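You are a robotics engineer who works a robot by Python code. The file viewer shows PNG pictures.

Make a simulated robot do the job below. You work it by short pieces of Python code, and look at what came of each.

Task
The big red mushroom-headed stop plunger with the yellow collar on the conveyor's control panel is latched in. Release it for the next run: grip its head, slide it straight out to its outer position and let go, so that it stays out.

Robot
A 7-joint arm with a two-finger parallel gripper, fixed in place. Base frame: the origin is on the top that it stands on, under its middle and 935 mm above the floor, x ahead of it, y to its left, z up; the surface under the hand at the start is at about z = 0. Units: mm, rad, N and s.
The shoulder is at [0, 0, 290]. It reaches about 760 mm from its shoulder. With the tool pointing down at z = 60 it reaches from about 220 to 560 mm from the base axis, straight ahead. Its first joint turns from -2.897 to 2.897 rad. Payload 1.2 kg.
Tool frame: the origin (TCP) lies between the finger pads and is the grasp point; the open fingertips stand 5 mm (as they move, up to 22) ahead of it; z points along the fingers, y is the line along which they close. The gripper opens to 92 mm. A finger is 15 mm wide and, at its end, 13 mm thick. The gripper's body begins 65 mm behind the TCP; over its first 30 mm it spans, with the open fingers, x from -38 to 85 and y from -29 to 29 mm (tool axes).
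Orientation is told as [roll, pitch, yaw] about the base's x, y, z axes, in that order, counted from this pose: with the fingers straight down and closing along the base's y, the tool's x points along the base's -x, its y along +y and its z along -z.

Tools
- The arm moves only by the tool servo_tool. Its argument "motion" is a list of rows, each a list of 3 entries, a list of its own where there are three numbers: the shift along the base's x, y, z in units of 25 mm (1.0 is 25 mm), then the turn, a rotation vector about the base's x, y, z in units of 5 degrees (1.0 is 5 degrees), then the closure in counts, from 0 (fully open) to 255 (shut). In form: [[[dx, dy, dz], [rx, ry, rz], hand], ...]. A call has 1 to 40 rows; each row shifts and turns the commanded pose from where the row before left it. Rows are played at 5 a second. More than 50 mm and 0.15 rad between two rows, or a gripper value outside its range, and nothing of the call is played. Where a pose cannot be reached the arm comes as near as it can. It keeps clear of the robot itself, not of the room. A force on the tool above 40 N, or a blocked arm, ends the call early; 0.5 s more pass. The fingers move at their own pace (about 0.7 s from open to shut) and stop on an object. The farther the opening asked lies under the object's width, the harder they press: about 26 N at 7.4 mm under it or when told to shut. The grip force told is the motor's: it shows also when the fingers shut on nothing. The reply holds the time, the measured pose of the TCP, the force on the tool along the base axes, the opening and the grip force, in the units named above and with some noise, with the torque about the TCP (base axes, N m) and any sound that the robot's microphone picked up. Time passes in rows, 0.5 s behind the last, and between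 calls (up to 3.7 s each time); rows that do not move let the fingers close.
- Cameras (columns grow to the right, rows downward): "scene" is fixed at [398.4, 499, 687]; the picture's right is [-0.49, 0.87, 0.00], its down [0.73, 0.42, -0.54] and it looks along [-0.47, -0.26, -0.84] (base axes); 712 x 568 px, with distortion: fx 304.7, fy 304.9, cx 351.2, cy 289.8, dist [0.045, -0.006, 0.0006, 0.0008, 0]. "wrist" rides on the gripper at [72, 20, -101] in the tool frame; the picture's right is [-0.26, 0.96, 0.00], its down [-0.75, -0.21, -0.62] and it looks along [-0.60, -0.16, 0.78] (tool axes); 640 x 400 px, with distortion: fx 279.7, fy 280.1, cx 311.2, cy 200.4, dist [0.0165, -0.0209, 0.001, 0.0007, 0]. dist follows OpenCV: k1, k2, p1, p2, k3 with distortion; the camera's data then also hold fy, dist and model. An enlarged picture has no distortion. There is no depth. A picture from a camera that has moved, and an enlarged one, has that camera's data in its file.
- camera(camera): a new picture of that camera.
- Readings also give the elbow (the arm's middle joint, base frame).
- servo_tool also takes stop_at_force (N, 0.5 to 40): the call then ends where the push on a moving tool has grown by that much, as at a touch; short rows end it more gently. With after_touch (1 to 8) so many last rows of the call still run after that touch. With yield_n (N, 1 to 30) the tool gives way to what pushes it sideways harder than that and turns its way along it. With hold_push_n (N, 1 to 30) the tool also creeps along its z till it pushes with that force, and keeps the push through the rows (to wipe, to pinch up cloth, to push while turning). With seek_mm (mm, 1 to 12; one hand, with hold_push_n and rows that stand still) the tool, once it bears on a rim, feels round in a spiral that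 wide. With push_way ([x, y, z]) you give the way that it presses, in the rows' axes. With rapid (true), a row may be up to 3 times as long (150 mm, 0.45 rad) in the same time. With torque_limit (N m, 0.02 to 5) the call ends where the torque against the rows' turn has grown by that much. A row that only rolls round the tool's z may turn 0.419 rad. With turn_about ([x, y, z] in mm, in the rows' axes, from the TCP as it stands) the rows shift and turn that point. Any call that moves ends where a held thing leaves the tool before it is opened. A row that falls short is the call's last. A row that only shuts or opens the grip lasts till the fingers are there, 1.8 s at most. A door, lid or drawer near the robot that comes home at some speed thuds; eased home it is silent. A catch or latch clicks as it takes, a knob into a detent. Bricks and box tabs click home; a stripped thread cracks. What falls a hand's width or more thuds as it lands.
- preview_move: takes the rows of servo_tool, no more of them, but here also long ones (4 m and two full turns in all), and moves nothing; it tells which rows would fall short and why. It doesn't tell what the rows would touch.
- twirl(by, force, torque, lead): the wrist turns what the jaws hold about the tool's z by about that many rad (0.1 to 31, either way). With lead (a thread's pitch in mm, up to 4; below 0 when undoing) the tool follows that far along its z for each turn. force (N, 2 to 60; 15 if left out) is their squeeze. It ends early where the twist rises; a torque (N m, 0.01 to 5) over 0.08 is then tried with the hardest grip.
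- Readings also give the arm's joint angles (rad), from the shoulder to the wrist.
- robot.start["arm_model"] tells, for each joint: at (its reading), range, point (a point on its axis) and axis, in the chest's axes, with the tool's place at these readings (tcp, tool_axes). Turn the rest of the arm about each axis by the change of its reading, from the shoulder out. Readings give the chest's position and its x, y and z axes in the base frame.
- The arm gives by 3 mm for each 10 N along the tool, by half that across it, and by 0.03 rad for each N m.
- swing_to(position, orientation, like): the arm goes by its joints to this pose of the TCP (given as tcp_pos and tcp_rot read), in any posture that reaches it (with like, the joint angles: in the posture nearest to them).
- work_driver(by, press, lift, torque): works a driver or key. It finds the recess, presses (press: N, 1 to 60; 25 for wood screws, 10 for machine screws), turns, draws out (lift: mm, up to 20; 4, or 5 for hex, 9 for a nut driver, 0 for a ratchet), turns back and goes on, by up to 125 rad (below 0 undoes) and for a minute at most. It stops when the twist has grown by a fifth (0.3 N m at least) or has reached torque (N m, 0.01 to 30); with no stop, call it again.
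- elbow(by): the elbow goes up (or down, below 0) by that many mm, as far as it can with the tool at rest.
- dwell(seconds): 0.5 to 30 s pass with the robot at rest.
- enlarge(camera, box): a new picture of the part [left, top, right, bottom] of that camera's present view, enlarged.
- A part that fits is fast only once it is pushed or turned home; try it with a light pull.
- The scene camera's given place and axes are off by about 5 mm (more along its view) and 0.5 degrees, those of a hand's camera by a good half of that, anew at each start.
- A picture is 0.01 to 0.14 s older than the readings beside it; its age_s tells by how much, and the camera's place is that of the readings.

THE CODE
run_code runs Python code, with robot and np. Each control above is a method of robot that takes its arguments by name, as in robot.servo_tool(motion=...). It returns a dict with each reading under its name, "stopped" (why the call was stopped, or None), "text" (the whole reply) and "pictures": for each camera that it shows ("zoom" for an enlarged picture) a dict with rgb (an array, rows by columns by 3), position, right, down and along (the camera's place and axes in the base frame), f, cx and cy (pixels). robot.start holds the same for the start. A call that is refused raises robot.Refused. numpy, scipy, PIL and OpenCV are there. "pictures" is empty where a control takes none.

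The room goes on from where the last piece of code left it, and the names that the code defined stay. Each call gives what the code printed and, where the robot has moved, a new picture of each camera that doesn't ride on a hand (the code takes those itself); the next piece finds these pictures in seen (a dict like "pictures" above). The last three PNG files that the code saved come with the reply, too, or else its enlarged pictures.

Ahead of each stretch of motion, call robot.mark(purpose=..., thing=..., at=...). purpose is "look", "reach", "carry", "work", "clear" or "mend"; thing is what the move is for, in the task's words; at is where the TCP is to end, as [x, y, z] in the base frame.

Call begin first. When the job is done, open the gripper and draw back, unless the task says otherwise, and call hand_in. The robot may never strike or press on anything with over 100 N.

Request:
begin()

```text
The code runs in /workdir/runs/start0.
time: 0.0
tcp_pos: [231.3, 240.6, 368.3]
tcp_rot: [0.0, 0.0, 0.001]
force: [0.0, 1.1, -0.3]
moment: [-0.03, 0.0, -0.01]
finger_gap: 92.2
gripper_force: 0.0
joint angles: [-0.803, 0.108, 0.003, 1.614, 0.002, 1.419, 0.805]
elbow: [40.2, 41.2, 578.6]
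chest position: [0.7, 0.2, 290.8]
chest axes: [[1.0, -0.0004, 0.0], [0.0004, 1.0, 0.0], [0.0, 0.0, 1.0]]
at 0 s; pictures: scene
```

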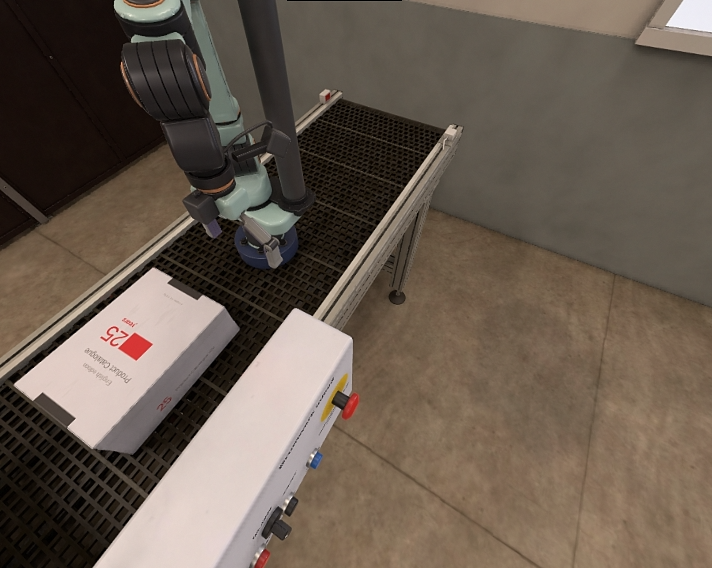

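```python
print(robot.start.keys())
print(robot.start['text'])
print(robot.start['arm_model'])
for k,v in robot.start['pictures'].items():
    print(k,{a:b for a,b in v.items() if a!='rgb'})
from PIL import Image
w=robot.camera(camera='wrist')
print(w['text'])
W0=w['pictures']['wrist']
print({a:b for a,b in W0.items() if a!='rgb'})
Image.fromarray(W0['rgb']).save('w0.png')
z=robot.enlarge(camera='scene',box=[290,350,400,450])
Z0=z['pictures']['zoom']
print({a:b for a,b in Z0.items() if a!='rgb'})
Image.fromarray(Z0['rgb']).save('z0.png')
z=robot.enlarge(camera='scene',box=[100,290,420,568])
Z1=z['pictures']['zoom']
Image.fromarray(Z1['rgb']).save('z1.png')
```

```text
dict_keys(['stopped', 'text', 'time', 'tcp_pos', 'tcp_rot', 'force', 'moment', 'finger_gap', 'gripper_force', 'joint angles', 'elbow', 'chest position', 'chest axes', 'pictures', 'arm_model'])
time: 0.0
tcp_pos: [231.3, 240.6, 368.3]
tcp_rot: [0.0, 0.0, 0.001]
force: [0.0, 1.1, -0.3]
moment: [-0.03, 0.0, -0.01]
finger_gap: 92.2
gripper_force: 0.0
joint angles: [-0.803, 0.108, 0.003, 1.614, 0.002, 1.419, 0.805]
elbow: [40.2, 41.2, 578.6]
chest position: [0.7, 0.2, 290.8]
chest axes: [[1.0, -0.0004, 0.0], [0.0004, 1.0, 0.0], [0.0, 0.0, 1.0]]
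{'at': [-0.80355, 0.10804, 0.00332, 1.61391, 0.00244, 1.41965, 0.80477], 'range': [[-2.86234, 2.86234], [-1.46608, 2.05949], [-2.56563, 2.56563], [0.03491, 2.56563], [-1.46608, 1.46608], [-2.00713, 2.00713], [-3.00197, 3.00197]], 'point': [[0.0, 0.0, -100.0], [0.0, 0.0, 0.0], [6.5, 6.8, 86.5], [42.3, 44.1, 285.1], [193.2, 201.5, 282.2], [230.2, 240.0, 274.1], [230.2, 240.0, 204.1]], 'axis': [[0.0, 0.0, -1.0], [-0.7199, 0.6941, 0.0], [0.0749, 0.0777, 0.9942], [-0.7221, 0.6918, 0.0004], [-0.1044, -0.1085, -0.9886], [-0.7204, 0.6936, 0.0], [0.0, 0.0, -1.0]], 'slides': [False, False, False, False, False, False, False], 'tcp': [230.2, 240.0, 78.1], 'tool_axes': [[-1.0, 0.0003, 0.0], [0.0003, 1.0, 0.0], [0.0, 0.0, -1.0]]}
scene {'position': array([398.4, 499. , 687. ]), 'right': array([-0.492 ,  0.8706,  0.    ]), 'down': array([ 0.7344,  0.4151, -0.5369]), 'along': array([-0.4675, -0.2642, -0.8436]), 'f': 304.7, 'cx': 351.2, 'cy': 289.8, 'fy': 304.9, 'dist': array([ 0.045 , -0.006 ,  0.0006,  0.0008,  0.    ]), 'model': 'radial', 'age_s': 0.024}
wrist {'position': array([158.5, 260.5, 469.6]), 'right': array([2.613e-01, 9.653e-01, 1.000e-04]), 'down': array([ 0.7535, -0.204 ,  0.625 ]), 'along': array([ 0.6034, -0.1633, -0.7806]), 'f': 279.7, 'cx': 311.2, 'cy': 200.4, 'fy': 280.1, 'dist': array([ 0.0165, -0.0209,  0.001 ,  0.0007,  0.    ]), 'model': 'radial', 'age_s': 0.036}
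taken
{'position': array([158.5, 260.5, 469.6]), 'right': array([2.613e-01, 9.653e-01, 1.000e-04]), 'down': array([ 0.7535, -0.204 ,  0.625 ]), 'along': array([ 0.6034, -0.1633, -0.7806]), 'f': 279.7, 'cx': 311.2, 'cy': 200.4, 'fy': 280.1, 'dist': array([ 0.0165, -0.0209,  0.001 ,  0.0007,  0.    ]), 'model': 'radial', 'age_s': 0.036}
{'position': array([398.4, 499. , 687. ]), 'right': array([-0.492 ,  0.8706,  0.    ]), 'down': array([ 0.7344,  0.4151, -0.5369]), 'along': array([-0.4675, -0.2642, -0.8436]), 'f': 1771.8, 'cx': 391.8, 'cy': -348.5, 'age_s': 0.024}
at 0 s; pictures: w0.png, z0.png, z1.png
```

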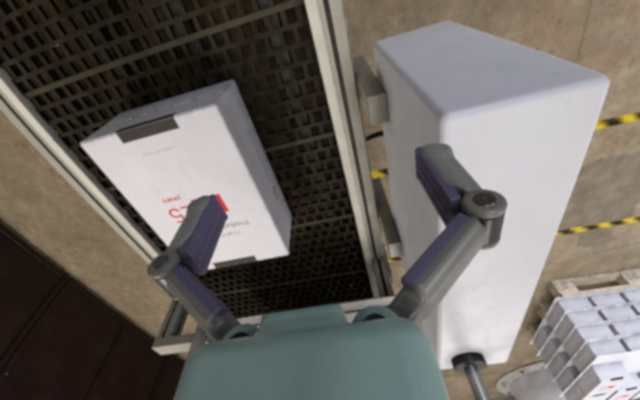

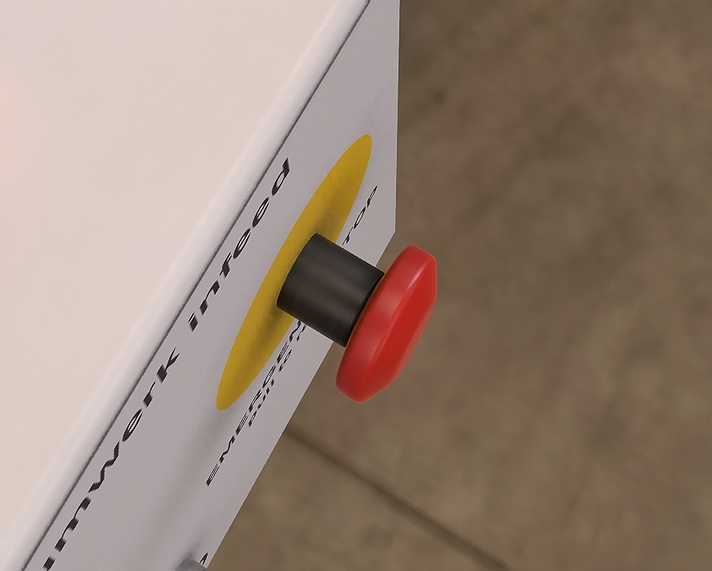

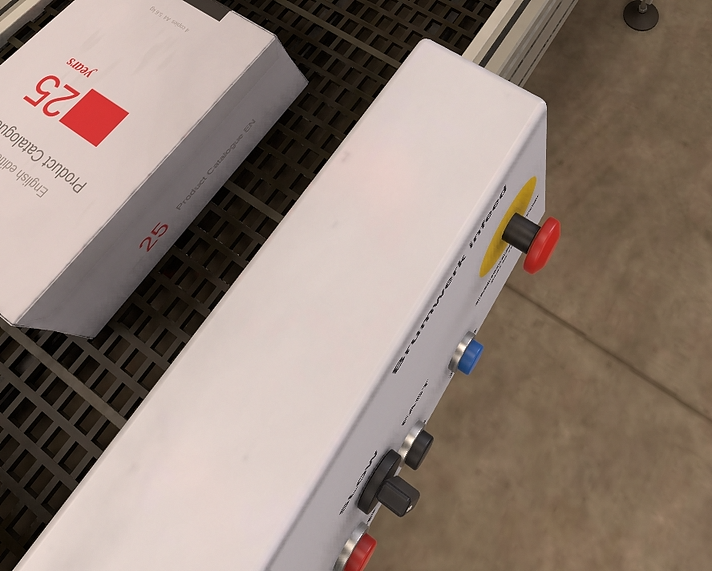

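```python
import cv2
S0=robot.start['pictures']['scene']
def ray(P,u,v):
    if 'dist' in P and P.get('dist') is not None:
        K=np.array([[P['f'],0,P['cx']],[0,P.get('fy',P['f']),P['cy']],[0,0,1]])
        x,y=cv2.undistortPoints(np.array([[[u,v]]],float),K,np.array(P['dist']))[0,0]
    else:
        x=(u-P['cx'])/P['f'];y=(v-P['cy'])/P['f']
    d=np.array(P['right'])*x+np.array(P['down'])*y+np.array(P['along'])
    return np.array(P['position'],float),d/np.linalg.norm(d)
def tri(*rs):
    A=np.zeros((3,3));b=np.zeros(3)
    for o,d in rs:
        M=np.eye(3)-np.outer(d,d);A+=M;b+=M@o
    p=np.linalg.solve(A,b)
    return p,[round(float(np.linalg.norm(np.cross(p-o,d))),1) for o,d in rs]
def proj(P,p):
    q=np.array(p,float)-P['position']
    c=np.array([q@P['right'],q@P['down'],q@P['along']])
    if 'dist' in P and P.get('dist') is not None:
        K=np.array([[P['f'],0,P['cx']],[0,P.get('fy',P['f']),P['cy']],[0,0,1]])
        return cv2.projectPoints(c[None],np.zeros(3),np.zeros(3),K,np.array(P['dist']))[0][0,0]
    return np.array([P['f']*c[0]/c[2]+P['cx'],P['f']*c[1]/c[2]+P['cy']])
def hit(r,n,p0):
    o,d=r;n=np.array(n,float)
    return o+d*((np.array(p0)-o)@n/(d@n))
print(tri(ray(S0,296,308),ray(W0,443,115)))
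print(tri(ray(S0,352,337),ray(W0,608,78)))
Z2=robot.enlarge(camera='scene',box=[270,290,390,410])['pictures']['zoom']
Image.fromarray(Z2['rgb']).save('z2.png')
Z3=robot.enlarge(camera='wrist',box=[360,0,640,175])['pictures']['zoom']
Image.fromarray(Z3['rgb']).save('z3.png')
Z4=robot.enlarge(camera='scene',box=[220,440,360,568])['pictures']['zoom']
Image.fromarray(Z4['rgb']).save('z4.png')
for Z in (Z2,Z3,Z4): print(Z['rgb'].shape,Z['f'],Z['cx'],Z['cy'])
```

```text
(array([248.1817008 , 322.62253599, 296.00290428]), [1.2, 1.2])
(array([248.32665326, 416.56034931, 297.85275084]), [1.1, 1.1])
(571, 712, 3) 1461.3 457.2 -0.8
(397, 640, 3) 589.1 -99.5 450.1
(571, 712, 3) 1430.1 638.4 -692.2
at 0 s; pictures: z2.png, z3.png, z4.png
```

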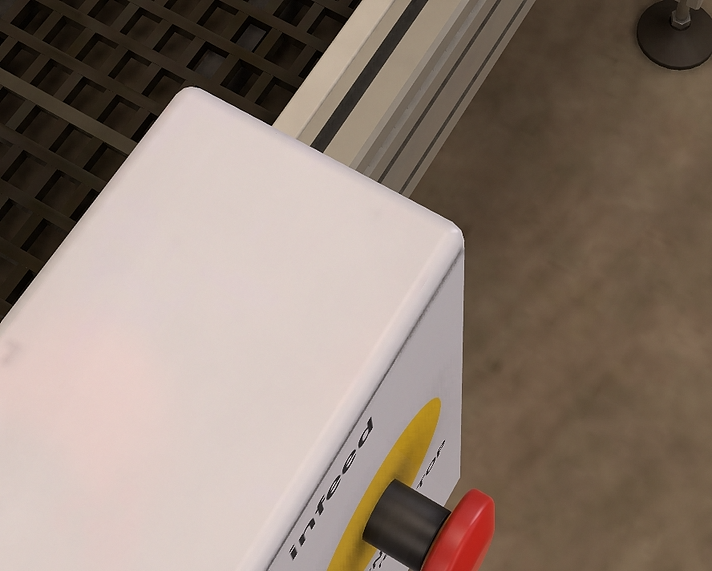

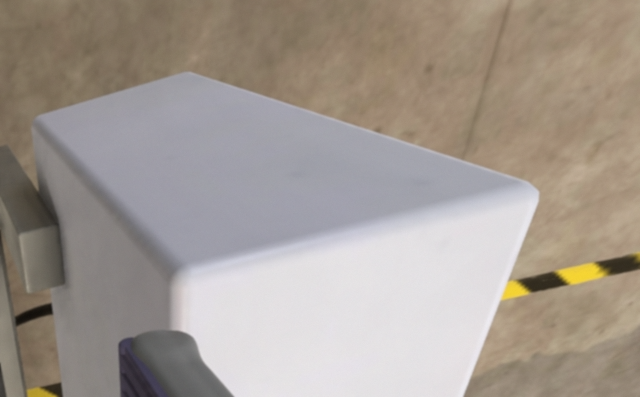

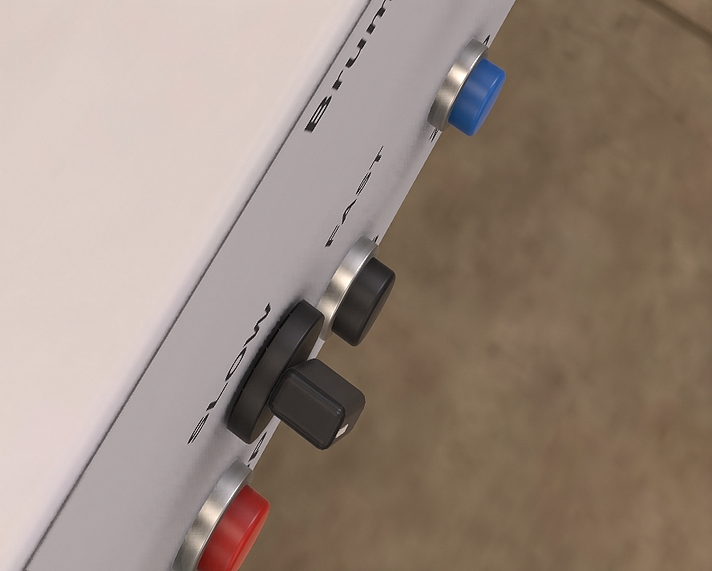

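```python
zt=297
print('edge')
for P,u,v in [(Z2,463,245),(Z2,268,571),(Z4,378,0),(Z4,24,571),(Z0,370,0),(Z0,22,571)]:
    print(hit(ray(P,u,v),[0,0,1],[0,0,zt-4]).round(1))
print('back edge')
for P,u,v in [(Z2,180,92),(Z2,0,322),(Z1,418,43),(Z1,14,571)]:
    print(hit(ray(P,u,v),[0,0,1],[0,0,zt-1]).round(1))
print('wrist edges')
for u,v in [(604,92),(508,360),(441,125),(438,365)]:
    print(hit(ray(W0,u,v),[0,0,1],[0,0,zt-1]).round(1))
print('bottom corner', tri(ray(Z2,461,477),ray(Z3,190,72)))
print('top corner', tri(ray(Z2,460,232),ray(Z3,535,187)))
print('top corner2', tri(ray(Z2,188,88),ray(Z3,181,272)))
rgb=Z0['rgb'].astype(int)
ym=(rgb[...,0]>120)&(rgb[...,1]>90)&(rgb[...,2]<60)&(rgb[...,0]-rgb[...,2]>90)
rm=(rgb[...,0]>100)&(rgb[...,0]>2*rgb[...,1])
Image.fromarray((np.dstack([rm,ym,ym*0])*255).astype(np.uint8)).save('m.png')
```

```text
edge
[252.5 418.5 293. ]
[354.9 418.8 293. ]
[390.4 419.8 293. ]
[515.8 417.8 293. ]
[266.8 418.8 293. ]
[404.1 418.1 293. ]
back edge
[252.5 319.5 296. ]
[336.9 318.2 296. ]
[254.8 318.8 296. ]
[571.3 318.  296. ]
wrist edges
[257.3 419.4 296. ]
[654.1 423.  296. ]
[254.  322.3 296. ]
[644.1 324.3 296. ]
bottom corner (array([250.92537576, 420.2182946 ,  38.09308026]), [2.5, 2.5])
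top corner (array([249.27063136, 417.39233804, 296.38561466]), [1.7, 1.7])
top corner2 (array([249.10471313, 322.80369789, 296.85096037]), [2.1, 2.1])
at 0 s; pictures: m.png
```

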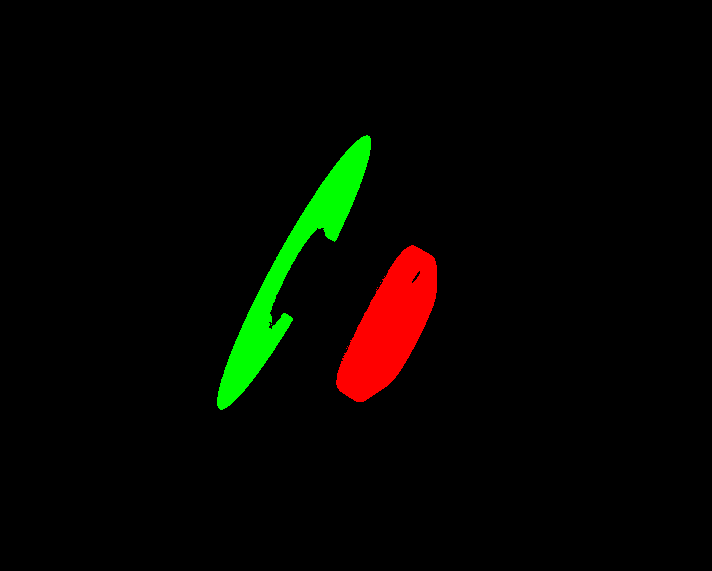

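```python
from scipy.optimize import least_squares
cs,_=cv2.findContours(ym.astype(np.uint8),cv2.RETR_EXTERNAL,cv2.CHAIN_APPROX_NONE)
c=max(cs,key=len)[:,0,:]
hull=cv2.convexHull(c)[:,0,:]
for y0 in (417,419,421):
    pts=np.array([hit(ray(Z0,u,v),[0,1,0],[0,y0,0]) for u,v in hull])
    f=lambda p:np.hypot(pts[:,0]-p[0],pts[:,2]-p[1])-p[2]
    r=least_squares(f,[300,200,40],loss='soft_l1')
    print(y0,r.x.round(1),np.abs(r.fun).mean().round(2))
    cx,cz,R=r.x
    # head: back rim/ front rim ends
    for name,uv in dict(back_top=(411,245),back_bot=(337,388),front_top=(436,260),front_bot=(361,402),stem_t=(317,234),stem_b=(279,307),stem_t2=(384,272),stem_b2=(347,346)).items():
        print('  ',name,hit(ray(Z0,*uv),[0,0,1],[0,0,cz]).round(1))
    print('  bottom of face',hit(ray(Z2,461,477),[0,1,0],[0,y0,0]).round(1))
    for name,P,uv in [('blue',Z4,(450,85)),('black',Z4,(342,290)),('sel',Z4,(266,370))]:
        print('  ',name,hit(ray(P,*uv),[0,1,0],[0,y0,0]).round(1))
```

```text
417 [306.9 177.9  40.4] 0.56
   back_top [285.6 441.4 177.9]
   back_bot [328.2 442.4 177.9]
   front_top [285.7 449.5 177.9]
   front_bot [328.1 449.8 177.9]
   stem_t [295.9 416.9 177.9]
   stem_b [318.1 417.9 177.9]
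   stem_t2 [295.7 438.5 177.9]
   stem_b2 [317.6 439.3 177.9]
  bottom of face [249.8 417.   24.9]
   blue [396.5 417.   79.7]
   black [469.8 417.   63.9]
   sel [491.  417.  129.1]
419 [309.1 190.3  39.4] 0.55
   back_top [288.3 442.8 190.3]
   back_bot [329.9 443.8 190.3]
   front_top [288.4 450.7 190.3]
   front_bot [329.8 451.  190.3]
   stem_t [298.4 418.9 190.3]
   stem_b [320.  419.9 190.3]
   stem_t2 [298.2 439.9 190.3]
   stem_b2 [319.6 440.8 190.3]
  bottom of face [253.5 419.   41. ]
   blue [396.5 419.   94.5]
   black [468.  419.   79.1]
   sel [488.7 419.  142.7]
421 [311.3 202.7  38.4] 0.53
   back_top [291.1 444.2 202.7]
   back_bot [331.7 445.2 202.7]
   front_top [291.2 451.9 202.7]
   front_bot [331.5 452.2 202.7]
   stem_t [300.9 420.9 202.7]
   stem_b [322.  421.8 202.7]
   stem_t2 [300.7 441.4 202.7]
   stem_b2 [321.6 442.3 202.7]
  bottom of face [257.1 421.   57.2]
   blue [396.6 421.  109.3]
   black [466.3 421.   94.3]
   sel [486.4 421.  156.3]
at 0 s; pictures: none, as the robot has not moved
```

```python
Z5=robot.enlarge(camera='scene',box=[90,0,400,290])['pictures']['zoom']
im=Z5['rgb'].copy()
am=robot.start['arm_model']
ch=np.array([0,0,290.])
for i,p in enumerate(am['point']+[am['tcp']]):
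    u,v=proj(Z5,np.array(p)+ch); print(i,u.round(),v.round())
    cv2.circle(im,(int(u),int(v)),4,(255,255,0),-1); cv2.putText(im,str(i),(int(u)+5,int(v)),0,0.6,(255,255,0),2)
u,v=proj(Z5,W0['position']);cv2.circle(im,(int(u),int(v)),4,(255,0,0),-1)
u,v=proj(Z5,[0,0,0]);cv2.circle(im,(int(u),int(v)),4,(0,255,0),-1)
Image.fromarray(im).save('z5.png')
from scipy.spatial.transform import Rotation as Rot
R0=np.diag([-1.,1,-1])
def Rab(a,b):
    a,b=np.radians([a,b])
    z=np.array([np.cos(a)*np.cos(b),-np.sin(a),-np.cos(a)*np.sin(b)])
    x=np.array([np.sin(a)*np.cos(b),np.cos(a),-np.sin(a)*np.sin(b)])
    return np.column_stack([x,np.cross(z,x),z])
def Rof(r): return Rot.from_euler('xyz',r).as_matrix()@R0
G=np.array([309,447,190.])
p0=np.array(robot.start['tcp_pos'])
for a in (10,15,20,25):
  for b in (0,20,35,50,65):
    R=Rab(a,b)
    print(a,b,[round(np.linalg.norm(G+[0,dy,0]-196*R[:,2]-ch)) for dy in (0,20)],(G-196*R[:,2]).round())
```

```text
0 365.0 375.0
1 339.0 298.0
2 311.0 220.0
3 206.0 -65.0
4 204.0 85.0
5 212.0 162.0
6 280.0 315.0
7 353.0 481.0
10 0 [505, 524] [116. 481. 190.]
10 20 [499, 518] [128. 481. 256.]
10 35 [504, 523] [151. 481. 301.]
10 50 [518, 536] [185. 481. 338.]
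10 65 [537, 555] [227. 481. 365.]
15 0 [522, 541] [120. 498. 190.]
15 20 [516, 535] [131. 498. 255.]
15 35 [521, 540] [154. 498. 299.]
15 50 [534, 552] [187. 498. 335.]
15 65 [553, 571] [229. 498. 362.]
20 0 [538, 557] [125. 514. 190.]
20 20 [533, 552] [136. 514. 253.]
20 35 [538, 557] [158. 514. 296.]
20 50 [550, 569] [191. 514. 331.]
20 65 [568, 586] [231. 514. 357.]
25 0 [555, 574] [131. 530. 190.]
25 20 [550, 569] [142. 530. 251.]
25 35 [554, 574] [163. 530. 292.]
25 50 [566, 584] [195. 530. 326.]
25 65 [582, 601] [234. 530. 351.]
at 0 s; pictures: z5.png
```

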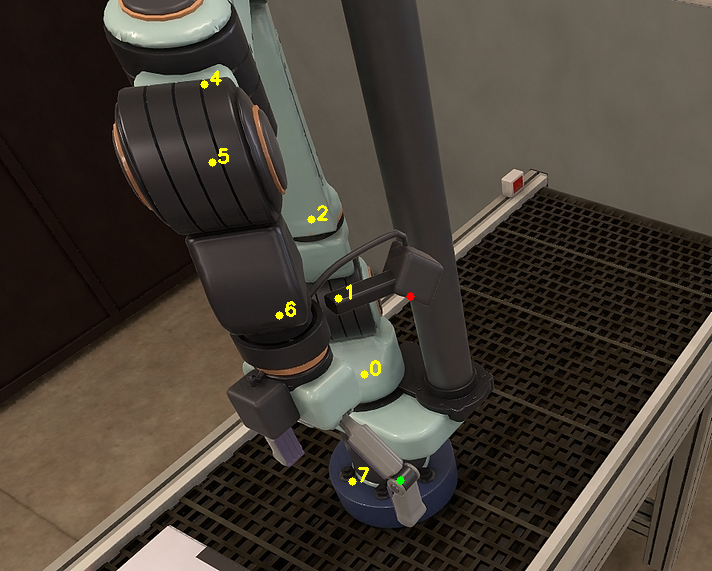

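```python
Z6=robot.enlarge(camera='scene',box=[165,130,325,280])['pictures']['zoom']
im=Z6['rgb'].copy()
def tool2base(q,p=p0,R=R0): return p+R@np.array(q,float)
for zz,col in ((-65,(255,255,0)),(-95,(0,255,255))):
    pts=np.array([proj(Z6,tool2base([x,y,zz])) for x,y in [(-38,-29),(85,-29),(85,29),(-38,29)]]).astype(np.int32)
    cv2.polylines(im,[pts],True,col,1)
for q in ([0,46,0],[0,-46,0],[0,0,0]):
    u,v=proj(Z6,tool2base(q));cv2.circle(im,(int(u),int(v)),3,(255,0,0),-1)
Image.fromarray(im).save('z6.png')
q0=np.array(am['at']);PT=np.array(am['point'])+ch;AX=np.array(am['axis']);rng=np.array(am['range'])
def fk(q):
    R=np.eye(3);t=np.zeros(3);pts=[]
    for i in range(7):
        pts.append(R@PT[i]+t)
        Ri=Rot.from_rotvec(AX[i]/np.linalg.norm(AX[i])*(q[i]-q0[i])).as_matrix()
        ti=PT[i]-Ri@PT[i]
        t=R@ti+t;R=R@Ri
    return R@(np.array(am['tcp'])+ch)+t,R@np.array(am['tool_axes']).T,np.array(pts)
def ik(p,R,qi):
    def f(q):
        P,RR,_=fk(q)
        return np.r_[(P-p),300*Rot.from_matrix(RR@R.T).as_rotvec(),0.5*(q-qi)]
    r=least_squares(f,np.clip(qi,rng[:,0]+1e-3,rng[:,1]-1e-3),bounds=(rng[:,0],rng[:,1]))
    return r.x,np.linalg.norm(r.fun[:6])
for a in (10,15):
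  for b in (0,20,35,50):
    for qi in (q0+[-0.5,0.6,0,-0.6,0,0,1.5],):
        q,e=ik(G,Rab(a,b),qi)
        print(a,b,q.round(2),round(e,1),fk(q)[2][3].round())
```

```text
10 0 [-1.75  1.57 -0.91  0.99  0.93  0.78  2.65] 0.0 [-29. 290. 272.]
10 20 [-1.7   1.3  -0.72  1.09  0.78  0.76  2.56] 0.0 [-17. 286. 346.]
10 35 [-1.61  1.16 -0.63  1.07  0.63  0.86  2.49] 0.0 [  7. 276. 382.]
10 50 [-1.49  1.09 -0.55  0.99  0.45  1.02  2.46] 0.0 [ 39. 267. 402.]
15 0 [-1.73  1.67 -1.1   0.84  0.82  1.03  2.68] 0.0 [-18. 288. 249.]
15 20 [-1.69  1.4  -0.86  0.94  0.72  0.97  2.57] 0.0 [-12. 290. 321.]
15 35 [-1.61  1.26 -0.75  0.93  0.57  1.05  2.51] 0.0 [ 10. 284. 357.]
15 50 [-1.48  1.19 -0.66  0.83  0.38  1.21  2.5 ] 0.0 [ 43. 275. 377.]
at 0 s; pictures: z6.png
```

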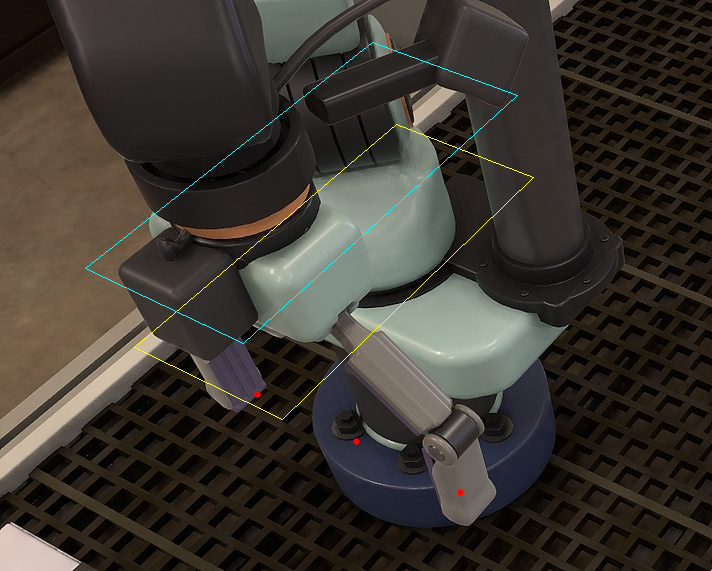

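```python
from scipy.spatial.transform import Slerp
import itertools
def boxpts(x,y,z,n=5): return np.array(list(itertools.product(np.linspace(*x,n),np.linspace(*y,n),np.linspace(*z,n))))
HAND=np.vstack([boxpts((-9,9),(44,62),(-25,8)),boxpts((-9,9),(-62,-44),(-25,8)),boxpts((-14,14),(-68,68),(-65,-25)),
  boxpts((-40,40),(-48,48),(-105,-65)),boxpts((40,105),(-5,45),(-140,-85)),boxpts((-42,42),(-42,42),(-245,-105))])
def dbox(P,lo,hi): return np.linalg.norm(np.maximum(0,np.maximum(np.array(lo)-P,P-np.array(hi))),axis=1).min()
def clear(p,R):
    P=p+HAND@R.T
    return dbox(P,[248,318,35],[690,420,298])
def rows_from(ps,Rs,hand,p,R):
    rows=[]
    for i,(pp,RR) in enumerate(zip(ps,Rs)):
        h=hand[i] if hasattr(hand,'__len__') else hand
        rows.append([((pp-p)/25).round(4).tolist(),(Rot.from_matrix(RR@R.T).as_rotvec()/np.radians(5)).round(4).tolist(),int(h)])
        p,R=pp,RR
    return rows
RG=Rab(16,30)
PRE=G-75*RG[:,2]+[0,4,0]
print(PRE)
N=22
t=np.arange(1,N+1)/N
s=0.5*t+0.5*(3*t**2-2*t**3)
B=np.array([p0,[195,370,385],[185,490,320],PRE])
ps=np.array([(1-u)**3*B[0]+3*(1-u)**2*u*B[1]+3*(1-u)*u*u*B[2]+u**3*B[3] for u in s])
Rs=Slerp([0,1],Rot.from_matrix([R0,RG]))(s).as_matrix()
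q=q0.copy()
for p,R in zip(ps,Rs):
    q,e=ik(p,R,q)
    pts=fk(q)[2]
    fa=np.linspace(pts[3],pts[5],10)
    print(p.round(),round(clear(p,R)),q.round(2),round(e,1),round(dbox(fa,[248,318,35],[690,420,298])),round(np.linalg.norm(pts[5]-ch)))
rowsA=rows_from(ps,Rs,0,p0,R0)
print(clear(G,RG))
pv=robot.preview_move(motion=rowsA+[[((G-PRE)/25/3).tolist(),[0,0,0],0]]*3+[[[0,0.8,0],[0,0,0],0]])
print(pv['text'])
```

```text
[246.56422137 471.67280169 226.0473136 ]
[229. 251. 369.] 65 [-0.84  0.11  0.01  1.61  0.06  1.4   0.83] 0.0 278 432
[225. 263. 370.] 68 [-0.89  0.11  0.01  1.6   0.13  1.36  0.86] 0.0 277 433
[222. 277. 371.] 69 [-0.94  0.12  0.02  1.6   0.22  1.32  0.89] 0.0 276 434
[218. 292. 371.] 71 [-1.    0.13  0.02  1.59  0.32  1.27  0.92] 0.0 275 434
[215. 309. 370.] 72 [-1.07  0.15  0.03  1.57  0.42  1.22  0.96] 0.0 274 436
[211. 326. 368.] 73 [-1.13  0.18  0.03  1.55  0.53  1.16  1.01] 0.0 273 438
[208. 344. 364.] 71 [-1.2   0.22  0.04  1.53  0.63  1.1   1.07] 0.0 271 440
[205. 362. 360.] 68 [-1.27  0.27  0.03  1.5   0.73  1.04  1.13] 0.0 269 443
[204. 379. 354.] 66 [-1.33  0.33  0.03  1.46  0.82  0.98  1.2 ] 0.0 265 447
[202. 396. 347.] 62 [-1.39  0.4   0.01  1.41  0.9   0.93  1.27] 0.0 261 453
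[202. 412. 339.] 60 [-1.45  0.47 -0.01  1.35  0.98  0.88  1.34] 0.0 255 459
[203. 426. 329.] 57 [-1.5   0.56 -0.03  1.29  1.05  0.84  1.4 ] 0.0 248 466
[205. 438. 319.] 55 [-1.54  0.64 -0.06  1.21  1.12  0.82  1.46] 0.0 241 473
[207. 449. 308.] 54 [-1.57  0.74 -0.1   1.12  1.18  0.81  1.52] 0.0 234 481
[211. 458. 297.] 53 [-1.6   0.84 -0.15  1.02  1.23  0.81  1.57] 0.0 228 490
[215. 464. 285.] 51 [-1.63  0.94 -0.21  0.92  1.28  0.84  1.6 ] 0.0 222 498
[220. 469. 274.] 51 [-1.64  1.05 -0.3   0.8   1.32  0.89  1.63] 0.0 217 506
[225. 472. 262.] 50 [-1.66  1.17 -0.44  0.68  1.32  1.    1.67] 0.0 212 513
[231. 473. 252.] 49 [-1.67  1.27 -0.61  0.6   1.27  1.15  1.76] 0.0 206 519
[237. 473. 242.] 46 [-1.67  1.35 -0.75  0.56  1.19  1.26  1.87] 0.0 201 525
[242. 473. 233.] 44 [-1.66  1.41 -0.85  0.52  1.13  1.35  1.97] 0.0 196 529
[247. 472. 226.] 41 [-1.64  1.45 -0.92  0.49  1.07  1.41  2.07] 0.0 191 533
6.465960290572184
would fall short: row 13, 14, 15, 16, 17, 18, 19, 20, 21 (row 13: the arm would meet the robot's body; short by 6.0 mm and 0.035 rad; no clear posture reaches the last pose from here; it does with the tool turned by [0.14, 0.175, 0.14] rad about the base axes)
at 0 s; pictures: scene
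```

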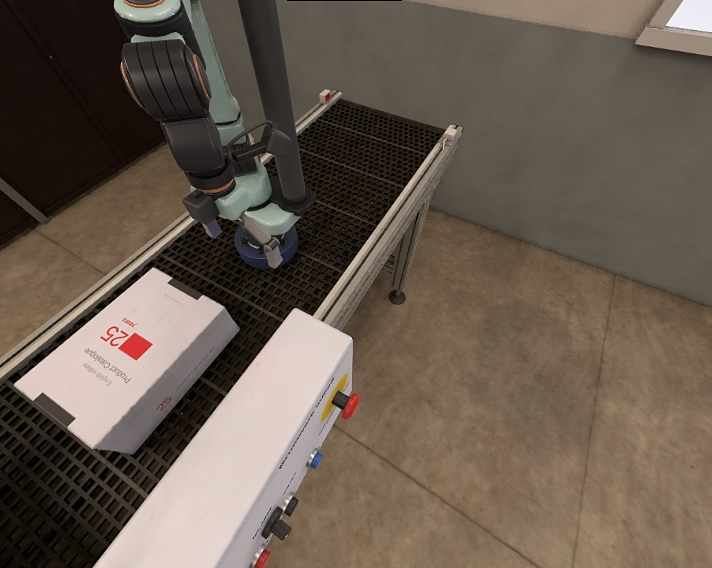

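```python
for zz in (120,150,190): print(hit(ray(Z5,448,385),[0,0,1],[0,0,zz]).round())
def path(RG,PRE,B1,B2,N=22,ease=0.5):
    t=np.arange(1,N+1)/N
    s=(1-ease)*t+ease*(3*t**2-2*t**3)
    B=np.array([p0,B1,B2,PRE])
    ps=np.array([(1-u)**3*B[0]+3*(1-u)**2*u*B[1]+3*(1-u)*u*u*B[2]+u**3*B[3] for u in s])
    Rs=Slerp([0,1],Rot.from_matrix([R0,RG]))(s).as_matrix()
    return ps,Rs
for a in (10,13,16):
  for b in (30,40,50,60):
    RG=Rab(a,b);PRE=G-70*RG[:,2]+[0,2,0]
    ps,Rs=path(RG,PRE,[230,370,385],[235,490,350])
    rows=rows_from(ps,Rs,0,p0,R0)
    pv=robot.preview_move(motion=rows+[[((G-PRE)/25/3).tolist(),[0,0,0],0]]*3+[[[0,0.3,0],[0,0,0],0]]*3)
    print(a,b,round(min(clear(p,R) for p,R in zip(ps,Rs))),round(clear(G,RG),1),pv['text'])
```

```text
[-95.  40. 120.]
[-69.  64. 150.]
[-34.  97. 190.]
10 30 28 0.0 would fall short: row 16, 17, 18, 19, 20, 21, 22 (row 16: the arm would meet the robot's body; short by 7.0 mm and 0.052 rad; no clear posture reaches the last pose from here; it does with the tool turned by [0.122, 0.175, 0.14] rad about the base axes)
10 40 27 0.0 would fall short: row 15, 16, 18, 19, 20 (row 15: the arm would meet the robot's body; short by 6.0 mm and 0.035 rad; no clear posture reaches the last pose from here; it does with the tool turned by [0.14, 0.175, 0.122] rad about the base axes)
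10 50 22 0.0 would fall short: row 13, 14, 15 (row 13: the arm would meet the robot's body; short by 7.0 mm and 0.052 rad; no clear posture reaches the last pose from here; it does with the tool turned by [0.157, 0.175, 0.087] rad about the base axes)
10 60 21 0.0 would fall short: row 12, 13, 14, 15, 16 (row 12: the arm would meet the robot's body; short by 14.0 mm and 0.087 rad; another posture of the arm reaches the last pose)
13 30 29 2.6 would fall short: row 15, 16, 17, 18, 19, 20, 21 (row 15: the arm would meet the robot's body; short by 7.0 mm and 0.052 rad; no clear posture reaches the last pose from here; it does with the tool turned by [0.122, 0.175, 0.14] rad about the base axes)
13 40 31 2.6 would fall short: row 14, 15, 16, 18, 19 (row 14: the arm would meet the robot's body; short by 14.0 mm and 0.087 rad; no clear posture reaches the last pose from here; it does with the tool turned by [0.157, 0.175, 0.122] rad about the base axes)
13 50 28 2.6 would fall short: row 12, 13, 14, 15 (row 12: the arm would meet the robot's body; short by 8.0 mm and 0.052 rad; no clear posture reaches the last pose from here; it does with the tool turned by [0.192, 0.0, 0.175] rad about the base axes)
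13 60 26 2.6 would fall short: row 20, 21, 22, 23, 24, 25, 27, 28 (row 20: the arm would meet the robot's body; short by 7.0 mm and 0.035 rad; another posture of the arm reaches the last pose)
16 30 29 6.5 would fall short: row 14, 15, 16, 17, 18, 19, 20, 21 (row 14: the arm would meet the robot's body; short by 8.0 mm and 0.052 rad; no clear posture reaches the last pose from here; it does with the tool turned by [0.14, 0.175, 0.14] rad about the base axes)
16 40 31 6.5 would fall short: row 13, 14, 15, 17, 18, 21 (row 13: the arm would meet the robot's body; short by 15.0 mm and 0.105 rad; no clear posture reaches the last pose from here; it does with the tool turned by [0.157, 0.175, 0.105] rad about the base axes)
16 50 32 6.5 would fall short: row 11, 12, 13, 14, 15 (row 11: the arm would meet the robot's body; short by 8.0 mm and 0.052 rad; another posture of the arm reaches the last pose)
16 60 31 6.5 would fall short: row 28 (row 28: the arm is stretched; short by 6.0 mm and 0.0 rad; no clear posture reaches the last pose from here; it does with the tool turned by [0.227, 0.0, 0.14] rad about the base axes)
at 0 s; pictures: scene
```

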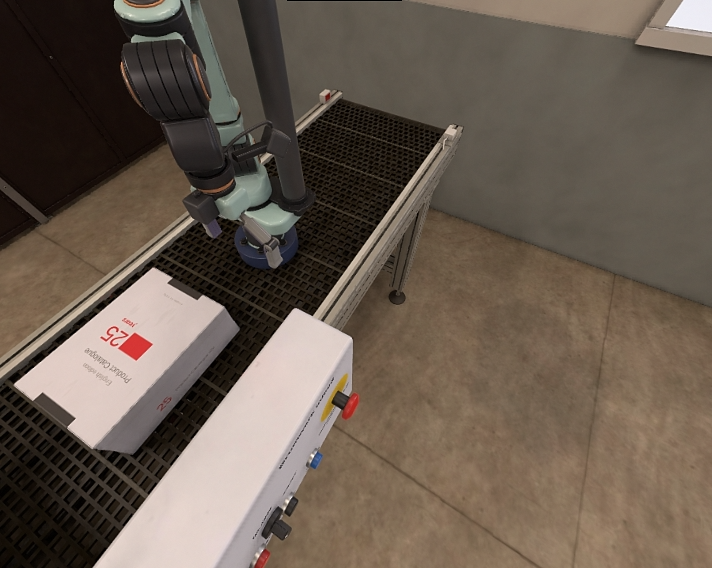

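```python
def ikj(p,R,j1,qi):
    def f(x):
        q=np.r_[j1,x]
        P,RR,_=fk(q)
        return np.r_[(P-p),300*Rot.from_matrix(RR@R.T).as_rotvec()]
    r=least_squares(f,np.clip(qi[1:],rng[1:,0]+1e-3,rng[1:,1]-1e-3),bounds=(rng[1:,0],rng[1:,1]),max_nfev=60)
    return np.r_[j1,r.x],np.linalg.norm(r.fun)
for a,b in [(15,30),(15,45),(15,55),(15,65),(13,75)]:
  for dy in (0,15):
    qi=np.array([-1.5,1.2,-0.6,0.9,0.4,1.2,2.5])
    print('a,b,dy',a,b,dy)
    for j1 in (-1.5,-1.4,-1.3,-1.2,-1.1):
        q,e=ikj(G+[0,dy,0],Rab(a,b),j1,qi)
        if e<1: qi=q
        print('    ',q.round(2),round(e,1),fk(q)[2][3].round())
```

```text
a,b,dy 15 30 0
     [-1.5   1.35 -0.43  0.67  1.21  0.88  2.03] 0.0 [ 33. 287. 328.]
     [-1.4   1.35 -0.06  0.55  1.47  0.57  1.81] 6.3 [ 51. 285. 324.]
     [-1.3   1.22  0.21  0.79  1.47  0.32  1.92] 21.1 [ 70. 274. 361.]
     [-1.2   1.16  0.37  0.94  1.47  0.17  1.97] 36.5 [ 90. 262. 381.]
     [-1.1   1.11  0.51  1.06  1.47  0.07  2.01] 52.2 [110. 249. 394.]
a,b,dy 15 30 15
     [-1.5   1.47 -0.7   0.47  1.09  1.15  2.07] 0.0 [ 40. 289. 295.]
     [-1.4   1.62 -0.95  0.14  1.16  1.45  1.95] 0.0 [ 73. 280. 258.]
     [-1.3   1.57 -1.06  0.03  0.    1.6   3.  ] 24.0 [103. 272. 275.]
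     [-1.2   1.54 -1.    0.03 -0.09  1.54  3.  ] 59.3 [129. 262. 283.]
     [-1.1   1.5  -0.93  0.03 -0.2   1.47  3.  ] 105.0 [153. 248. 293.]
a,b,dy 15 45 0
     [-1.5   1.22 -0.6   0.82  0.65  1.14  2.33] 0.0 [ 37. 279. 368.]
     [-1.4   1.41 -0.51  0.38  1.23  1.24  1.77] 0.0 [ 64. 284. 312.]
     [-1.3   1.26  0.12  0.55  1.47  0.65  1.66] 15.2 [ 73. 276. 351.]
     [-1.2   1.17  0.36  0.75  1.47  0.43  1.74] 25.8 [ 91. 263. 378.]
     [-1.1   1.11  0.53  0.89  1.47  0.3   1.81] 37.9 [110. 249. 395.]
a,b,dy 15 45 15
     [-1.5   1.27 -0.75  0.72  0.34  1.25  2.58] 0.0 [ 40. 282. 354.]
     [-1.4   1.44 -0.69  0.33  0.93  1.41  2.04] 0.0 [ 68. 283. 305.]
     [-1.3   1.55 -0.87  0.03  0.86  1.64  2.08] 1.5 [100. 274. 275.]
     [-1.2   1.47 -0.78  0.03 -0.2   1.63  3.  ] 24.6 [125. 263. 297.]
     [-1.1   1.44 -0.7   0.03 -0.31  1.58  3.  ] 66.6 [149. 250. 304.]
a,b,dy 15 55 0
     [-1.5   1.15 -0.85  0.9  -0.25  1.2   2.98] 9.4 [ 42. 271. 390.]
     [-1.4   1.21 -0.53  0.68  0.62  1.29  2.24] 0.0 [ 63. 274. 367.]
     [-1.3   1.47 -0.7   0.16  1.02  1.62  1.83] 0.0 [ 96. 275. 297.]
     [-1.2   1.46 -0.67  0.03  0.07  1.7   2.7 ] 18.1 [123. 264. 299.]
     [-1.1   1.42 -0.57  0.03 -0.34  1.67  3.  ] 37.2 [146. 252. 308.]
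a,b,dy 15 55 15
     [-1.5   1.17 -0.83  0.86 -0.19  1.22  2.94] 18.2 [ 41. 272. 385.]
     [-1.4   1.23 -0.69  0.64  0.08  1.36  2.71] 2.4 [ 66. 274. 364.]
     [-1.3   1.44 -0.68  0.19  0.65  1.59  2.19] 0.0 [ 96. 275. 305.]
     [-1.2   1.43 -0.64  0.07 -0.25  1.67  3.  ] 5.9 [122. 264. 307.]
     [-1.1   1.42 -0.57  0.03 -0.34  1.65  3.  ] 39.5 [146. 252. 308.]
a,b,dy 15 65 0
     [-1.5   1.06 -0.83  1.02 -0.38  1.15  3.  ] 35.6 [ 41. 261. 413.]
     [-1.4   1.09 -0.67  0.87 -0.18  1.27  2.85] 19.2 [ 64. 261. 403.]
     [-1.3   1.2  -0.51  0.6   0.22  1.44  2.5 ] 0.7 [ 89. 265. 372.]
     [-1.2   1.27 -0.53  0.38 -0.35  1.56  3.  ] 5.1 [117. 260. 352.]
     [-1.1   1.41 -0.44  0.03 -0.36  1.74  3.  ] 8.7 [143. 253. 310.]
a,b,dy 15 65 15
     [-1.5   1.08 -0.81  0.98 -0.35  1.16  3.  ] 43.7 [ 40. 263. 409.]
     [-1.4   1.12 -0.63  0.81 -0.08  1.3   2.79] 27.1 [ 63. 264. 395.]
     [-1.3   1.24 -0.52  0.52  0.22  1.47  2.51] 9.4 [ 90. 268. 361.]
     [-1.2   1.36 -0.52  0.21 -0.01  1.64  2.71] 2.4 [118. 264. 326.]
     [-1.1   1.41 -0.43  0.03 -0.36  1.72  3.  ] 14.8 [143. 253. 310.]
a,b,dy 13 75 0
     [-1.5   0.98 -0.82  1.15 -0.49  1.06  3.  ] 61.8 [ 40. 250. 435.]
     [-1.4   1.   -0.7   1.02 -0.46  1.17  3.  ] 46.0 [ 63. 250. 426.]
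     [-1.3   1.04 -0.49  0.86 -0.13  1.32  2.75] 29.2 [ 84. 251. 413.]
     [-1.2   1.23 -0.36  0.45  0.39  1.55  2.27] 5.6 [112. 260. 360.]
     [-1.1   1.3  -0.33  0.24 -0.24  1.67  2.84] 0.0 [139. 252. 339.]
a,b,dy 13 75 15
     [-1.5   0.99 -0.79  1.12 -0.46  1.08  3.  ] 69.4 [ 39. 252. 432.]
     [-1.4   1.02 -0.68  0.97 -0.43  1.18  3.  ] 53.4 [ 63. 253. 421.]
     [-1.3   1.11 -0.41  0.73  0.18  1.39  2.52] 35.2 [ 84. 259. 395.]
     [-1.2   1.26 -0.37  0.39  0.29  1.57  2.38] 14.2 [113. 261. 353.]
     [-1.1   1.36 -0.32  0.13 -0.15  1.71  2.77] 10.9 [140. 254. 323.]
at 0 s; pictures: none, as the robot has not moved
```

```python
def trial(G,a,b,back=60,B1=[240,370,390],B2=[262,480,360],out=2):
    RG=Rab(a,b);PRE=G-back*RG[:,2]+[0,out,0]
    ps,Rs=path(RG,PRE,B1,B2)
    rows=rows_from(ps,Rs,0,p0,R0)
    pv=robot.preview_move(motion=rows+[[((G-PRE)/25/3).tolist(),[0,0,0],0]]*3+[[[0,0.2,0],[0,0,0],0]]*6)
    return round(min(clear(p,R) for p,R in zip(ps,Rs))),round(clear(G,RG),1),pv['text'][:150]
for a in (12,14,16):
  for b in (52,55,58,61,64):
    print(a,b,trial(G,a,b))
```

```text
12 52 (15, np.float64(1.4), "would fall short: row 13, 14, 15, 16 (row 13: the arm would meet the robot's body; short by 15.0 mm and 0.105 rad; another posture of the arm reaches ")
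12 55 (15, np.float64(1.4), "would fall short: row 12, 13, 14, 15, 16, 17 (row 12: the arm would meet the robot's body; short by 15.0 mm and 0.105 rad; another posture of the arm ")
12 58 (15, np.float64(1.4), "would fall short: row 17, 18, 19, 20, 21, 22, 23, 24, 25, 31 (row 17: the arm would meet the robot's body; short by 4.0 mm and 0.017 rad; another post")
12 61 (15, np.float64(1.4), "would fall short: row 20, 21, 22, 23, 24, 25, 29, 30, 31 (row 20: the arm would meet the robot's body; short by 7.0 mm and 0.035 rad; another posture ")
12 64 (15, np.float64(1.4), 'would fall short: row 31 (row 31: the arm is stretched; short by 5.0 mm and 0.0 rad; no clear posture reaches the last pose from here; it does with th')
14 52 (15, np.float64(3.9), "would fall short: row 11, 13, 14, 15, 16 (row 11: the arm would meet the robot's body; short by 8.0 mm and 0.052 rad; another posture of the arm reach")
14 55 (15, np.float64(3.9), "would fall short: row 11, 12, 13, 14, 15, 16, 17 (row 11: the arm would meet the robot's body; short by 7.0 mm and 0.035 rad; another posture of the a")
14 58 (15, np.float64(3.9), "would fall short: row 19, 20, 21, 22, 23, 24, 25, 29, 30, 31 (row 19: the arm would meet the robot's body; short by 9.0 mm and 0.052 rad; no clear pos")
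14 61 (15, np.float64(3.9), "would fall short: row 23, 24, 25, 28, 29, 30, 31 (row 23: the arm would meet the robot's body; short by 10.0 mm and 0.0 rad; no clear posture reaches ")
14 64 (15, np.float64(3.9), 'would fall short: row 30, 31 (row 30: the arm is stretched; short by 7.0 mm and 0.0 rad; no clear posture reaches the last pose from here; it does wit')
16 52 (15, np.float64(6.5), "would fall short: row 11, 12, 13, 14, 15 (row 11: the arm would meet the robot's body; short by 8.0 mm and 0.052 rad; no clear posture reaches the las")
16 55 (15, np.float64(6.5), "would fall short: row 11, 12, 13, 14, 15, 16, 17 (row 11: the arm would meet the robot's body; short by 15.0 mm and 0.087 rad; no clear posture reache")
16 58 (15, np.float64(6.5), "would fall short: row 23, 24, 25, 27, 28, 29, 30, 31 (row 23: the arm would meet the robot's body; short by 20.0 mm and 0.0 rad; no clear posture reac")
16 61 (15, np.float64(6.5), 'would fall short: row 29, 30, 31 (row 29: the arm is stretched; short by 4.0 mm and 0.0 rad; no clear posture reaches the last pose from here; it does')
16 64 (16, np.float64(6.5), 'would fall short: row 18, 21, 30, 31 (row 18: the arm is stretched; short by 7.0 mm and 0.035 rad; no clear posture reaches the last pose from here; i')
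at 0 s; pictures: scene
```

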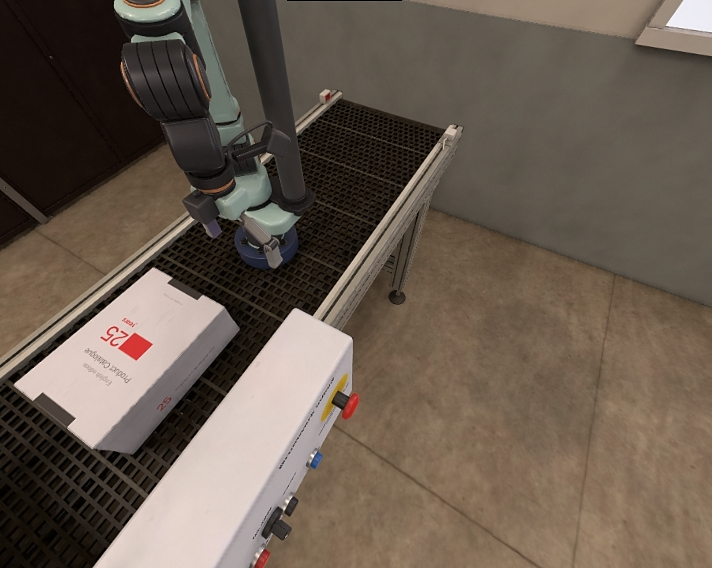

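```python
import time
rs=np.random.default_rng(0)
def ikb(p,R,qi,lo,hi):
    def f(q):
        P,RR,_=fk(q)
        return np.r_[(P-p),300*Rot.from_matrix(RR@R.T).as_rotvec()]
    r=least_squares(f,np.clip(qi,lo+1e-3,hi-1e-3),bounds=(lo,hi),max_nfev=40)
    return r.x,np.linalg.norm(r.fun)
lo=rng[:,0].copy();hi=rng[:,1].copy();lo[0]=-1.2;hi[0]=0
t0=time.time()
for a,b in [(16,0),(16,20),(16,40),(16,55)]:
    print(a,b)
    for k in range(10):
        qi=np.array([-1.0,1.4,rs.uniform(0.3,2.4),0.8,rs.uniform(-1.2,1.2),rs.uniform(-1.9,0.3),rs.uniform(-2.8,2.8)])
        q,e=ikb(G+[0,10,0],Rab(a,b),qi,lo,hi)
        if e<8: print('   ',q.round(2),round(e,1),fk(q)[2][3].round(),fk(q)[2][4].round())
print(time.time()-t0)
```

```text
16 0
    [-1.12  1.76  1.17  0.43 -0.98 -2.01 -0.67] 3.7 [ 99. 266. 223.] [134. 471. 159.]
    [-1.18  1.72  1.92  0.3   1.13 -1.97  1.2 ] 0.0 [ 84. 277. 257.] [136. 488. 236.]
    [-1.2   1.81  1.22  0.26 -1.13 -1.93 -0.84] 0.0 [ 76. 270. 212.] [130. 473. 152.]
    [-1.18  1.8   1.19  0.29 -1.13 -1.97 -0.83] 0.0 [ 81. 270. 214.] [131. 473. 153.]
    [-1.2   1.81  1.22  0.25 -1.13 -1.93 -0.84] 0.0 [ 76. 271. 212.] [129. 473. 152.]
16 20
    [-1.17  1.72  1.47  0.31 -1.24 -2.01 -1.14] 0.0 [ 84. 275. 243.] [132. 485. 207.]
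    [-1.2   1.73  1.53  0.26 -1.25 -1.95 -1.15] 0.0 [ 76. 278. 242.] [129. 486. 207.]
    [-1.15  1.66  2.31  0.3   1.25 -2.    1.1 ] 0.0 [ 97. 275. 285.] [161. 483. 290.]
    [-1.17  1.64  2.26  0.25  1.25 -1.95  1.11] 0.0 [ 93. 277. 290.] [160. 484. 292.]
16 40
    [-0.99  1.75  2.28  0.71  0.15 -2.01 -0.11] 7.3 [140. 254. 258.] [171. 465. 301.]
    [-1.14  1.55  2.5   0.19  1.07 -1.86  0.75] 0.0 [105. 270. 321.] [191. 470. 335.]
    [-1.13  1.66  1.88  0.35 -1.02 -1.98 -1.14] 1.1 [ 97. 275. 273.] [148. 486. 267.]
16 55
    [-1.14  1.46  2.57  0.04  0.57 -1.75  0.16] 1.6 [104. 266. 347.] [205. 459. 353.]
    [-1.14  1.46  2.57  0.03  0.57 -1.75  0.16] 1.4 [103. 266. 348.] [205. 459. 353.]
    [-1.16  1.59  2.28  0.22 -0.7  -1.88 -1.01] 0.1 [ 95. 275. 305.] [170. 480. 313.]
    [-1.14  1.46  2.57  0.04  0.57 -1.75  0.15] 1.4 [104. 266. 348.] [205. 459. 353.]
    [-1.04  1.66  2.28  0.51 -0.48 -2.01 -0.79] 0.0 [127. 262. 282.] [180. 472. 314.]
    [-1.14  1.46  2.57  0.03  0.57 -1.75  0.16] 1.4 [104. 266. 348.] [205. 459. 353.]
    [-1.19  1.58  2.24  0.15 -0.93 -1.87 -1.22] 7.6 [ 86. 278. 307.] [165. 481. 307.]
11.181624174118042
at 0 s; pictures: none, as the robot has not moved
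```

```python
HAND=np.vstack([boxpts((-9,9),(44,62),(-25,8)),boxpts((-9,9),(-62,-44),(-25,8)),boxpts((-12,12),(-68,68),(-65,-25),9),
  boxpts((-38,38),(-48,48),(-105,-65),7),boxpts((40,105),(-5,45),(-140,-85)),boxpts((-38,38),(-38,38),(-160,-105)),boxpts((-45,45),(-50,50),(-240,-160))])
def trial2(Gc,a,b,k=7,back=55,B1=[235,370,390],B2=[255,478,360],out=2,show=False,N=22):
    RG=Rab(a,b);Gt=Gc-k*RG[:,2];PRE=Gt-back*RG[:,2]+[0,out,0]
    ps,Rs=path(RG,PRE,B1,B2,N=N)
    rows=rows_from(ps,Rs,0,p0,R0)
    pv=robot.preview_move(motion=rows+[[((Gt-PRE)/25/4).tolist(),[0,0,0],0]]*4+[[[0,0.2,0],[0,0,0],0]]*6)
    if show:
        q=q0.copy();lo=rng[:,0].copy();lo[0]=-1.28
        for p,R in zip(ps,Rs):
            q,e=ikb(p,R,q,lo,rng[:,1])
            pts=fk(q)[2]
            fa=np.vstack([np.linspace(pts[3],pts[4],10),pts[5]])
            print(p.round(),round(clear(p,R)),q.round(2),round(e,1),round(dbox(fa,[248,318,35],[690,420,298])),round(np.linalg.norm(p-196*R[:,2]-ch)))
    return rows,(round(min(clear(p,R) for p,R in zip(ps,Rs))),round(clear(Gt,RG),1),pv['text'][:170])
for a in (11,12.5):
  for b in (63,65,67):
    print(a,b,trial2(G,a,b)[1])
print(trial2(G,12,65,show=True)[1])
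```

```text
11 63 (19, np.float64(3.4), "would fall short: row 21, 22, 24, 25, 26, 31, 32 (row 21: the arm would meet the robot's body; short by 8.0 mm and 0.035 rad; another posture of the arm reaches the last ")
11 65 (19, np.float64(3.4), 'would fall short: row 32 (row 32: the arm is stretched; short by 4.0 mm and 0.0 rad; no clear posture reaches the last pose from here; it does with the tool turned by [0.')
11 67 (18, np.float64(3.4), 'would fall short: row 32 (row 32: the arm is stretched; short by 4.0 mm and 0.0 rad; no clear posture reaches the last pose from here; it does with the tool turned by [0.')
12.5 63 (19, np.float64(5.5), 'would fall short: row 32 (row 32: the arm is stretched; short by 6.0 mm and 0.0 rad; no clear posture reaches the last pose from here; it does with the tool turned by [0.')
12.5 65 (19, np.float64(5.5), 'would fall short: row 31, 32 (row 31: the arm is stretched; short by 4.0 mm and 0.0 rad; no clear posture reaches the last pose from here; it does with the tool turned by')
12.5 67 (19, np.float64(5.5), 'would fall short: row 30, 31, 32 (row 30: the arm is stretched; short by 3.0 mm and 0.0 rad; no clear posture reaches the last pose from here; it does with the tool turne')
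[232. 251. 370.] 65 [-0.86  0.13 -0.03  1.58  0.02  1.42  0.85] 0.0 277 437
[232. 263. 372.] 66 [-0.88  0.15 -0.02  1.55  0.09  1.42  0.87] 0.0 276 443
[233. 276. 373.] 68 [-0.92  0.18 -0.01  1.5   0.18  1.41  0.88] 0.0 275 450
[234. 291. 374.] 70 [-0.98  0.22 -0.03  1.45  0.26  1.41  0.91] 0.0 275 458
[235. 308. 375.] 71 [-1.01  0.27 -0.    1.38  0.44  1.41  0.86] 0.0 274 466
[236. 324. 375.] 71 [-1.1   0.32 -0.07  1.32  0.45  1.41  0.94] 0.0 274 475
[238. 342. 374.] 70 [-1.16  0.37 -0.12  1.25  0.52  1.41  0.98] 0.0 272 485
[240. 359. 372.] 66 [-1.22  0.44 -0.16  1.17  0.56  1.42  1.04] 0.0 270 494
[242. 375. 368.] 62 [-1.27  0.51 -0.21  1.08  0.63  1.44  1.08] 0.0 266 504
[245. 391. 364.] 57 [-1.28  0.59 -0.2   0.97  0.81  1.44  1.01] 3.9 259 513
[248. 406. 358.] 51 [-1.28  0.64 -0.2   0.92  0.82  1.43  1.1 ] 10.5 250 522
[251. 419. 351.] 44 [-1.28  0.7  -0.2   0.87  0.82  1.41  1.2 ] 16.8 239 530
[255. 431. 342.] 35 [-1.28  0.75 -0.2   0.82  0.82  1.41  1.29] 22.5 228 537
[258. 441. 333.] 27 [-1.28  0.82 -0.45  0.69 -0.46  1.55  2.51] 0.0 227 543
[262. 449. 322.] 19 [-1.28  0.88 -0.46  0.63 -0.42  1.56  2.57] 0.4 215 548
[265. 455. 311.] 19 [-1.28  0.93 -0.47  0.57 -0.36  1.58  2.61] 0.2 203 552
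[269. 459. 299.] 22 [-1.28  0.98 -0.48  0.53 -0.33  1.59  2.67] 0.5 191 554
[272. 462. 287.] 26 [-1.28  1.03 -0.49  0.49 -0.28  1.6   2.7 ] 0.0 179 556
[276. 463. 275.] 28 [-1.28  1.07 -0.5   0.47 -0.26  1.6   2.76] 0.0 168 557
[279. 463. 264.] 30 [-1.28  1.09 -0.51  0.46 -0.26  1.59  2.82] 0.1 158 557
[281. 463. 254.] 25 [-1.28  1.12 -0.52  0.45 -0.21  1.59  2.83] 1.3 148 557
[283. 462. 245.] 21 [-1.28  1.15 -0.52  0.43 -0.17  1.59  2.84] 2.4 140 557
(19, np.float64(4.8), 'would fall short: row 32 (row 32: the arm is stretched; short by 5.0 mm and 0.0 rad; no clear posture reaches the last pose from here; it does with the tool turned by [0.')
at 0 s; pictures: scene
```

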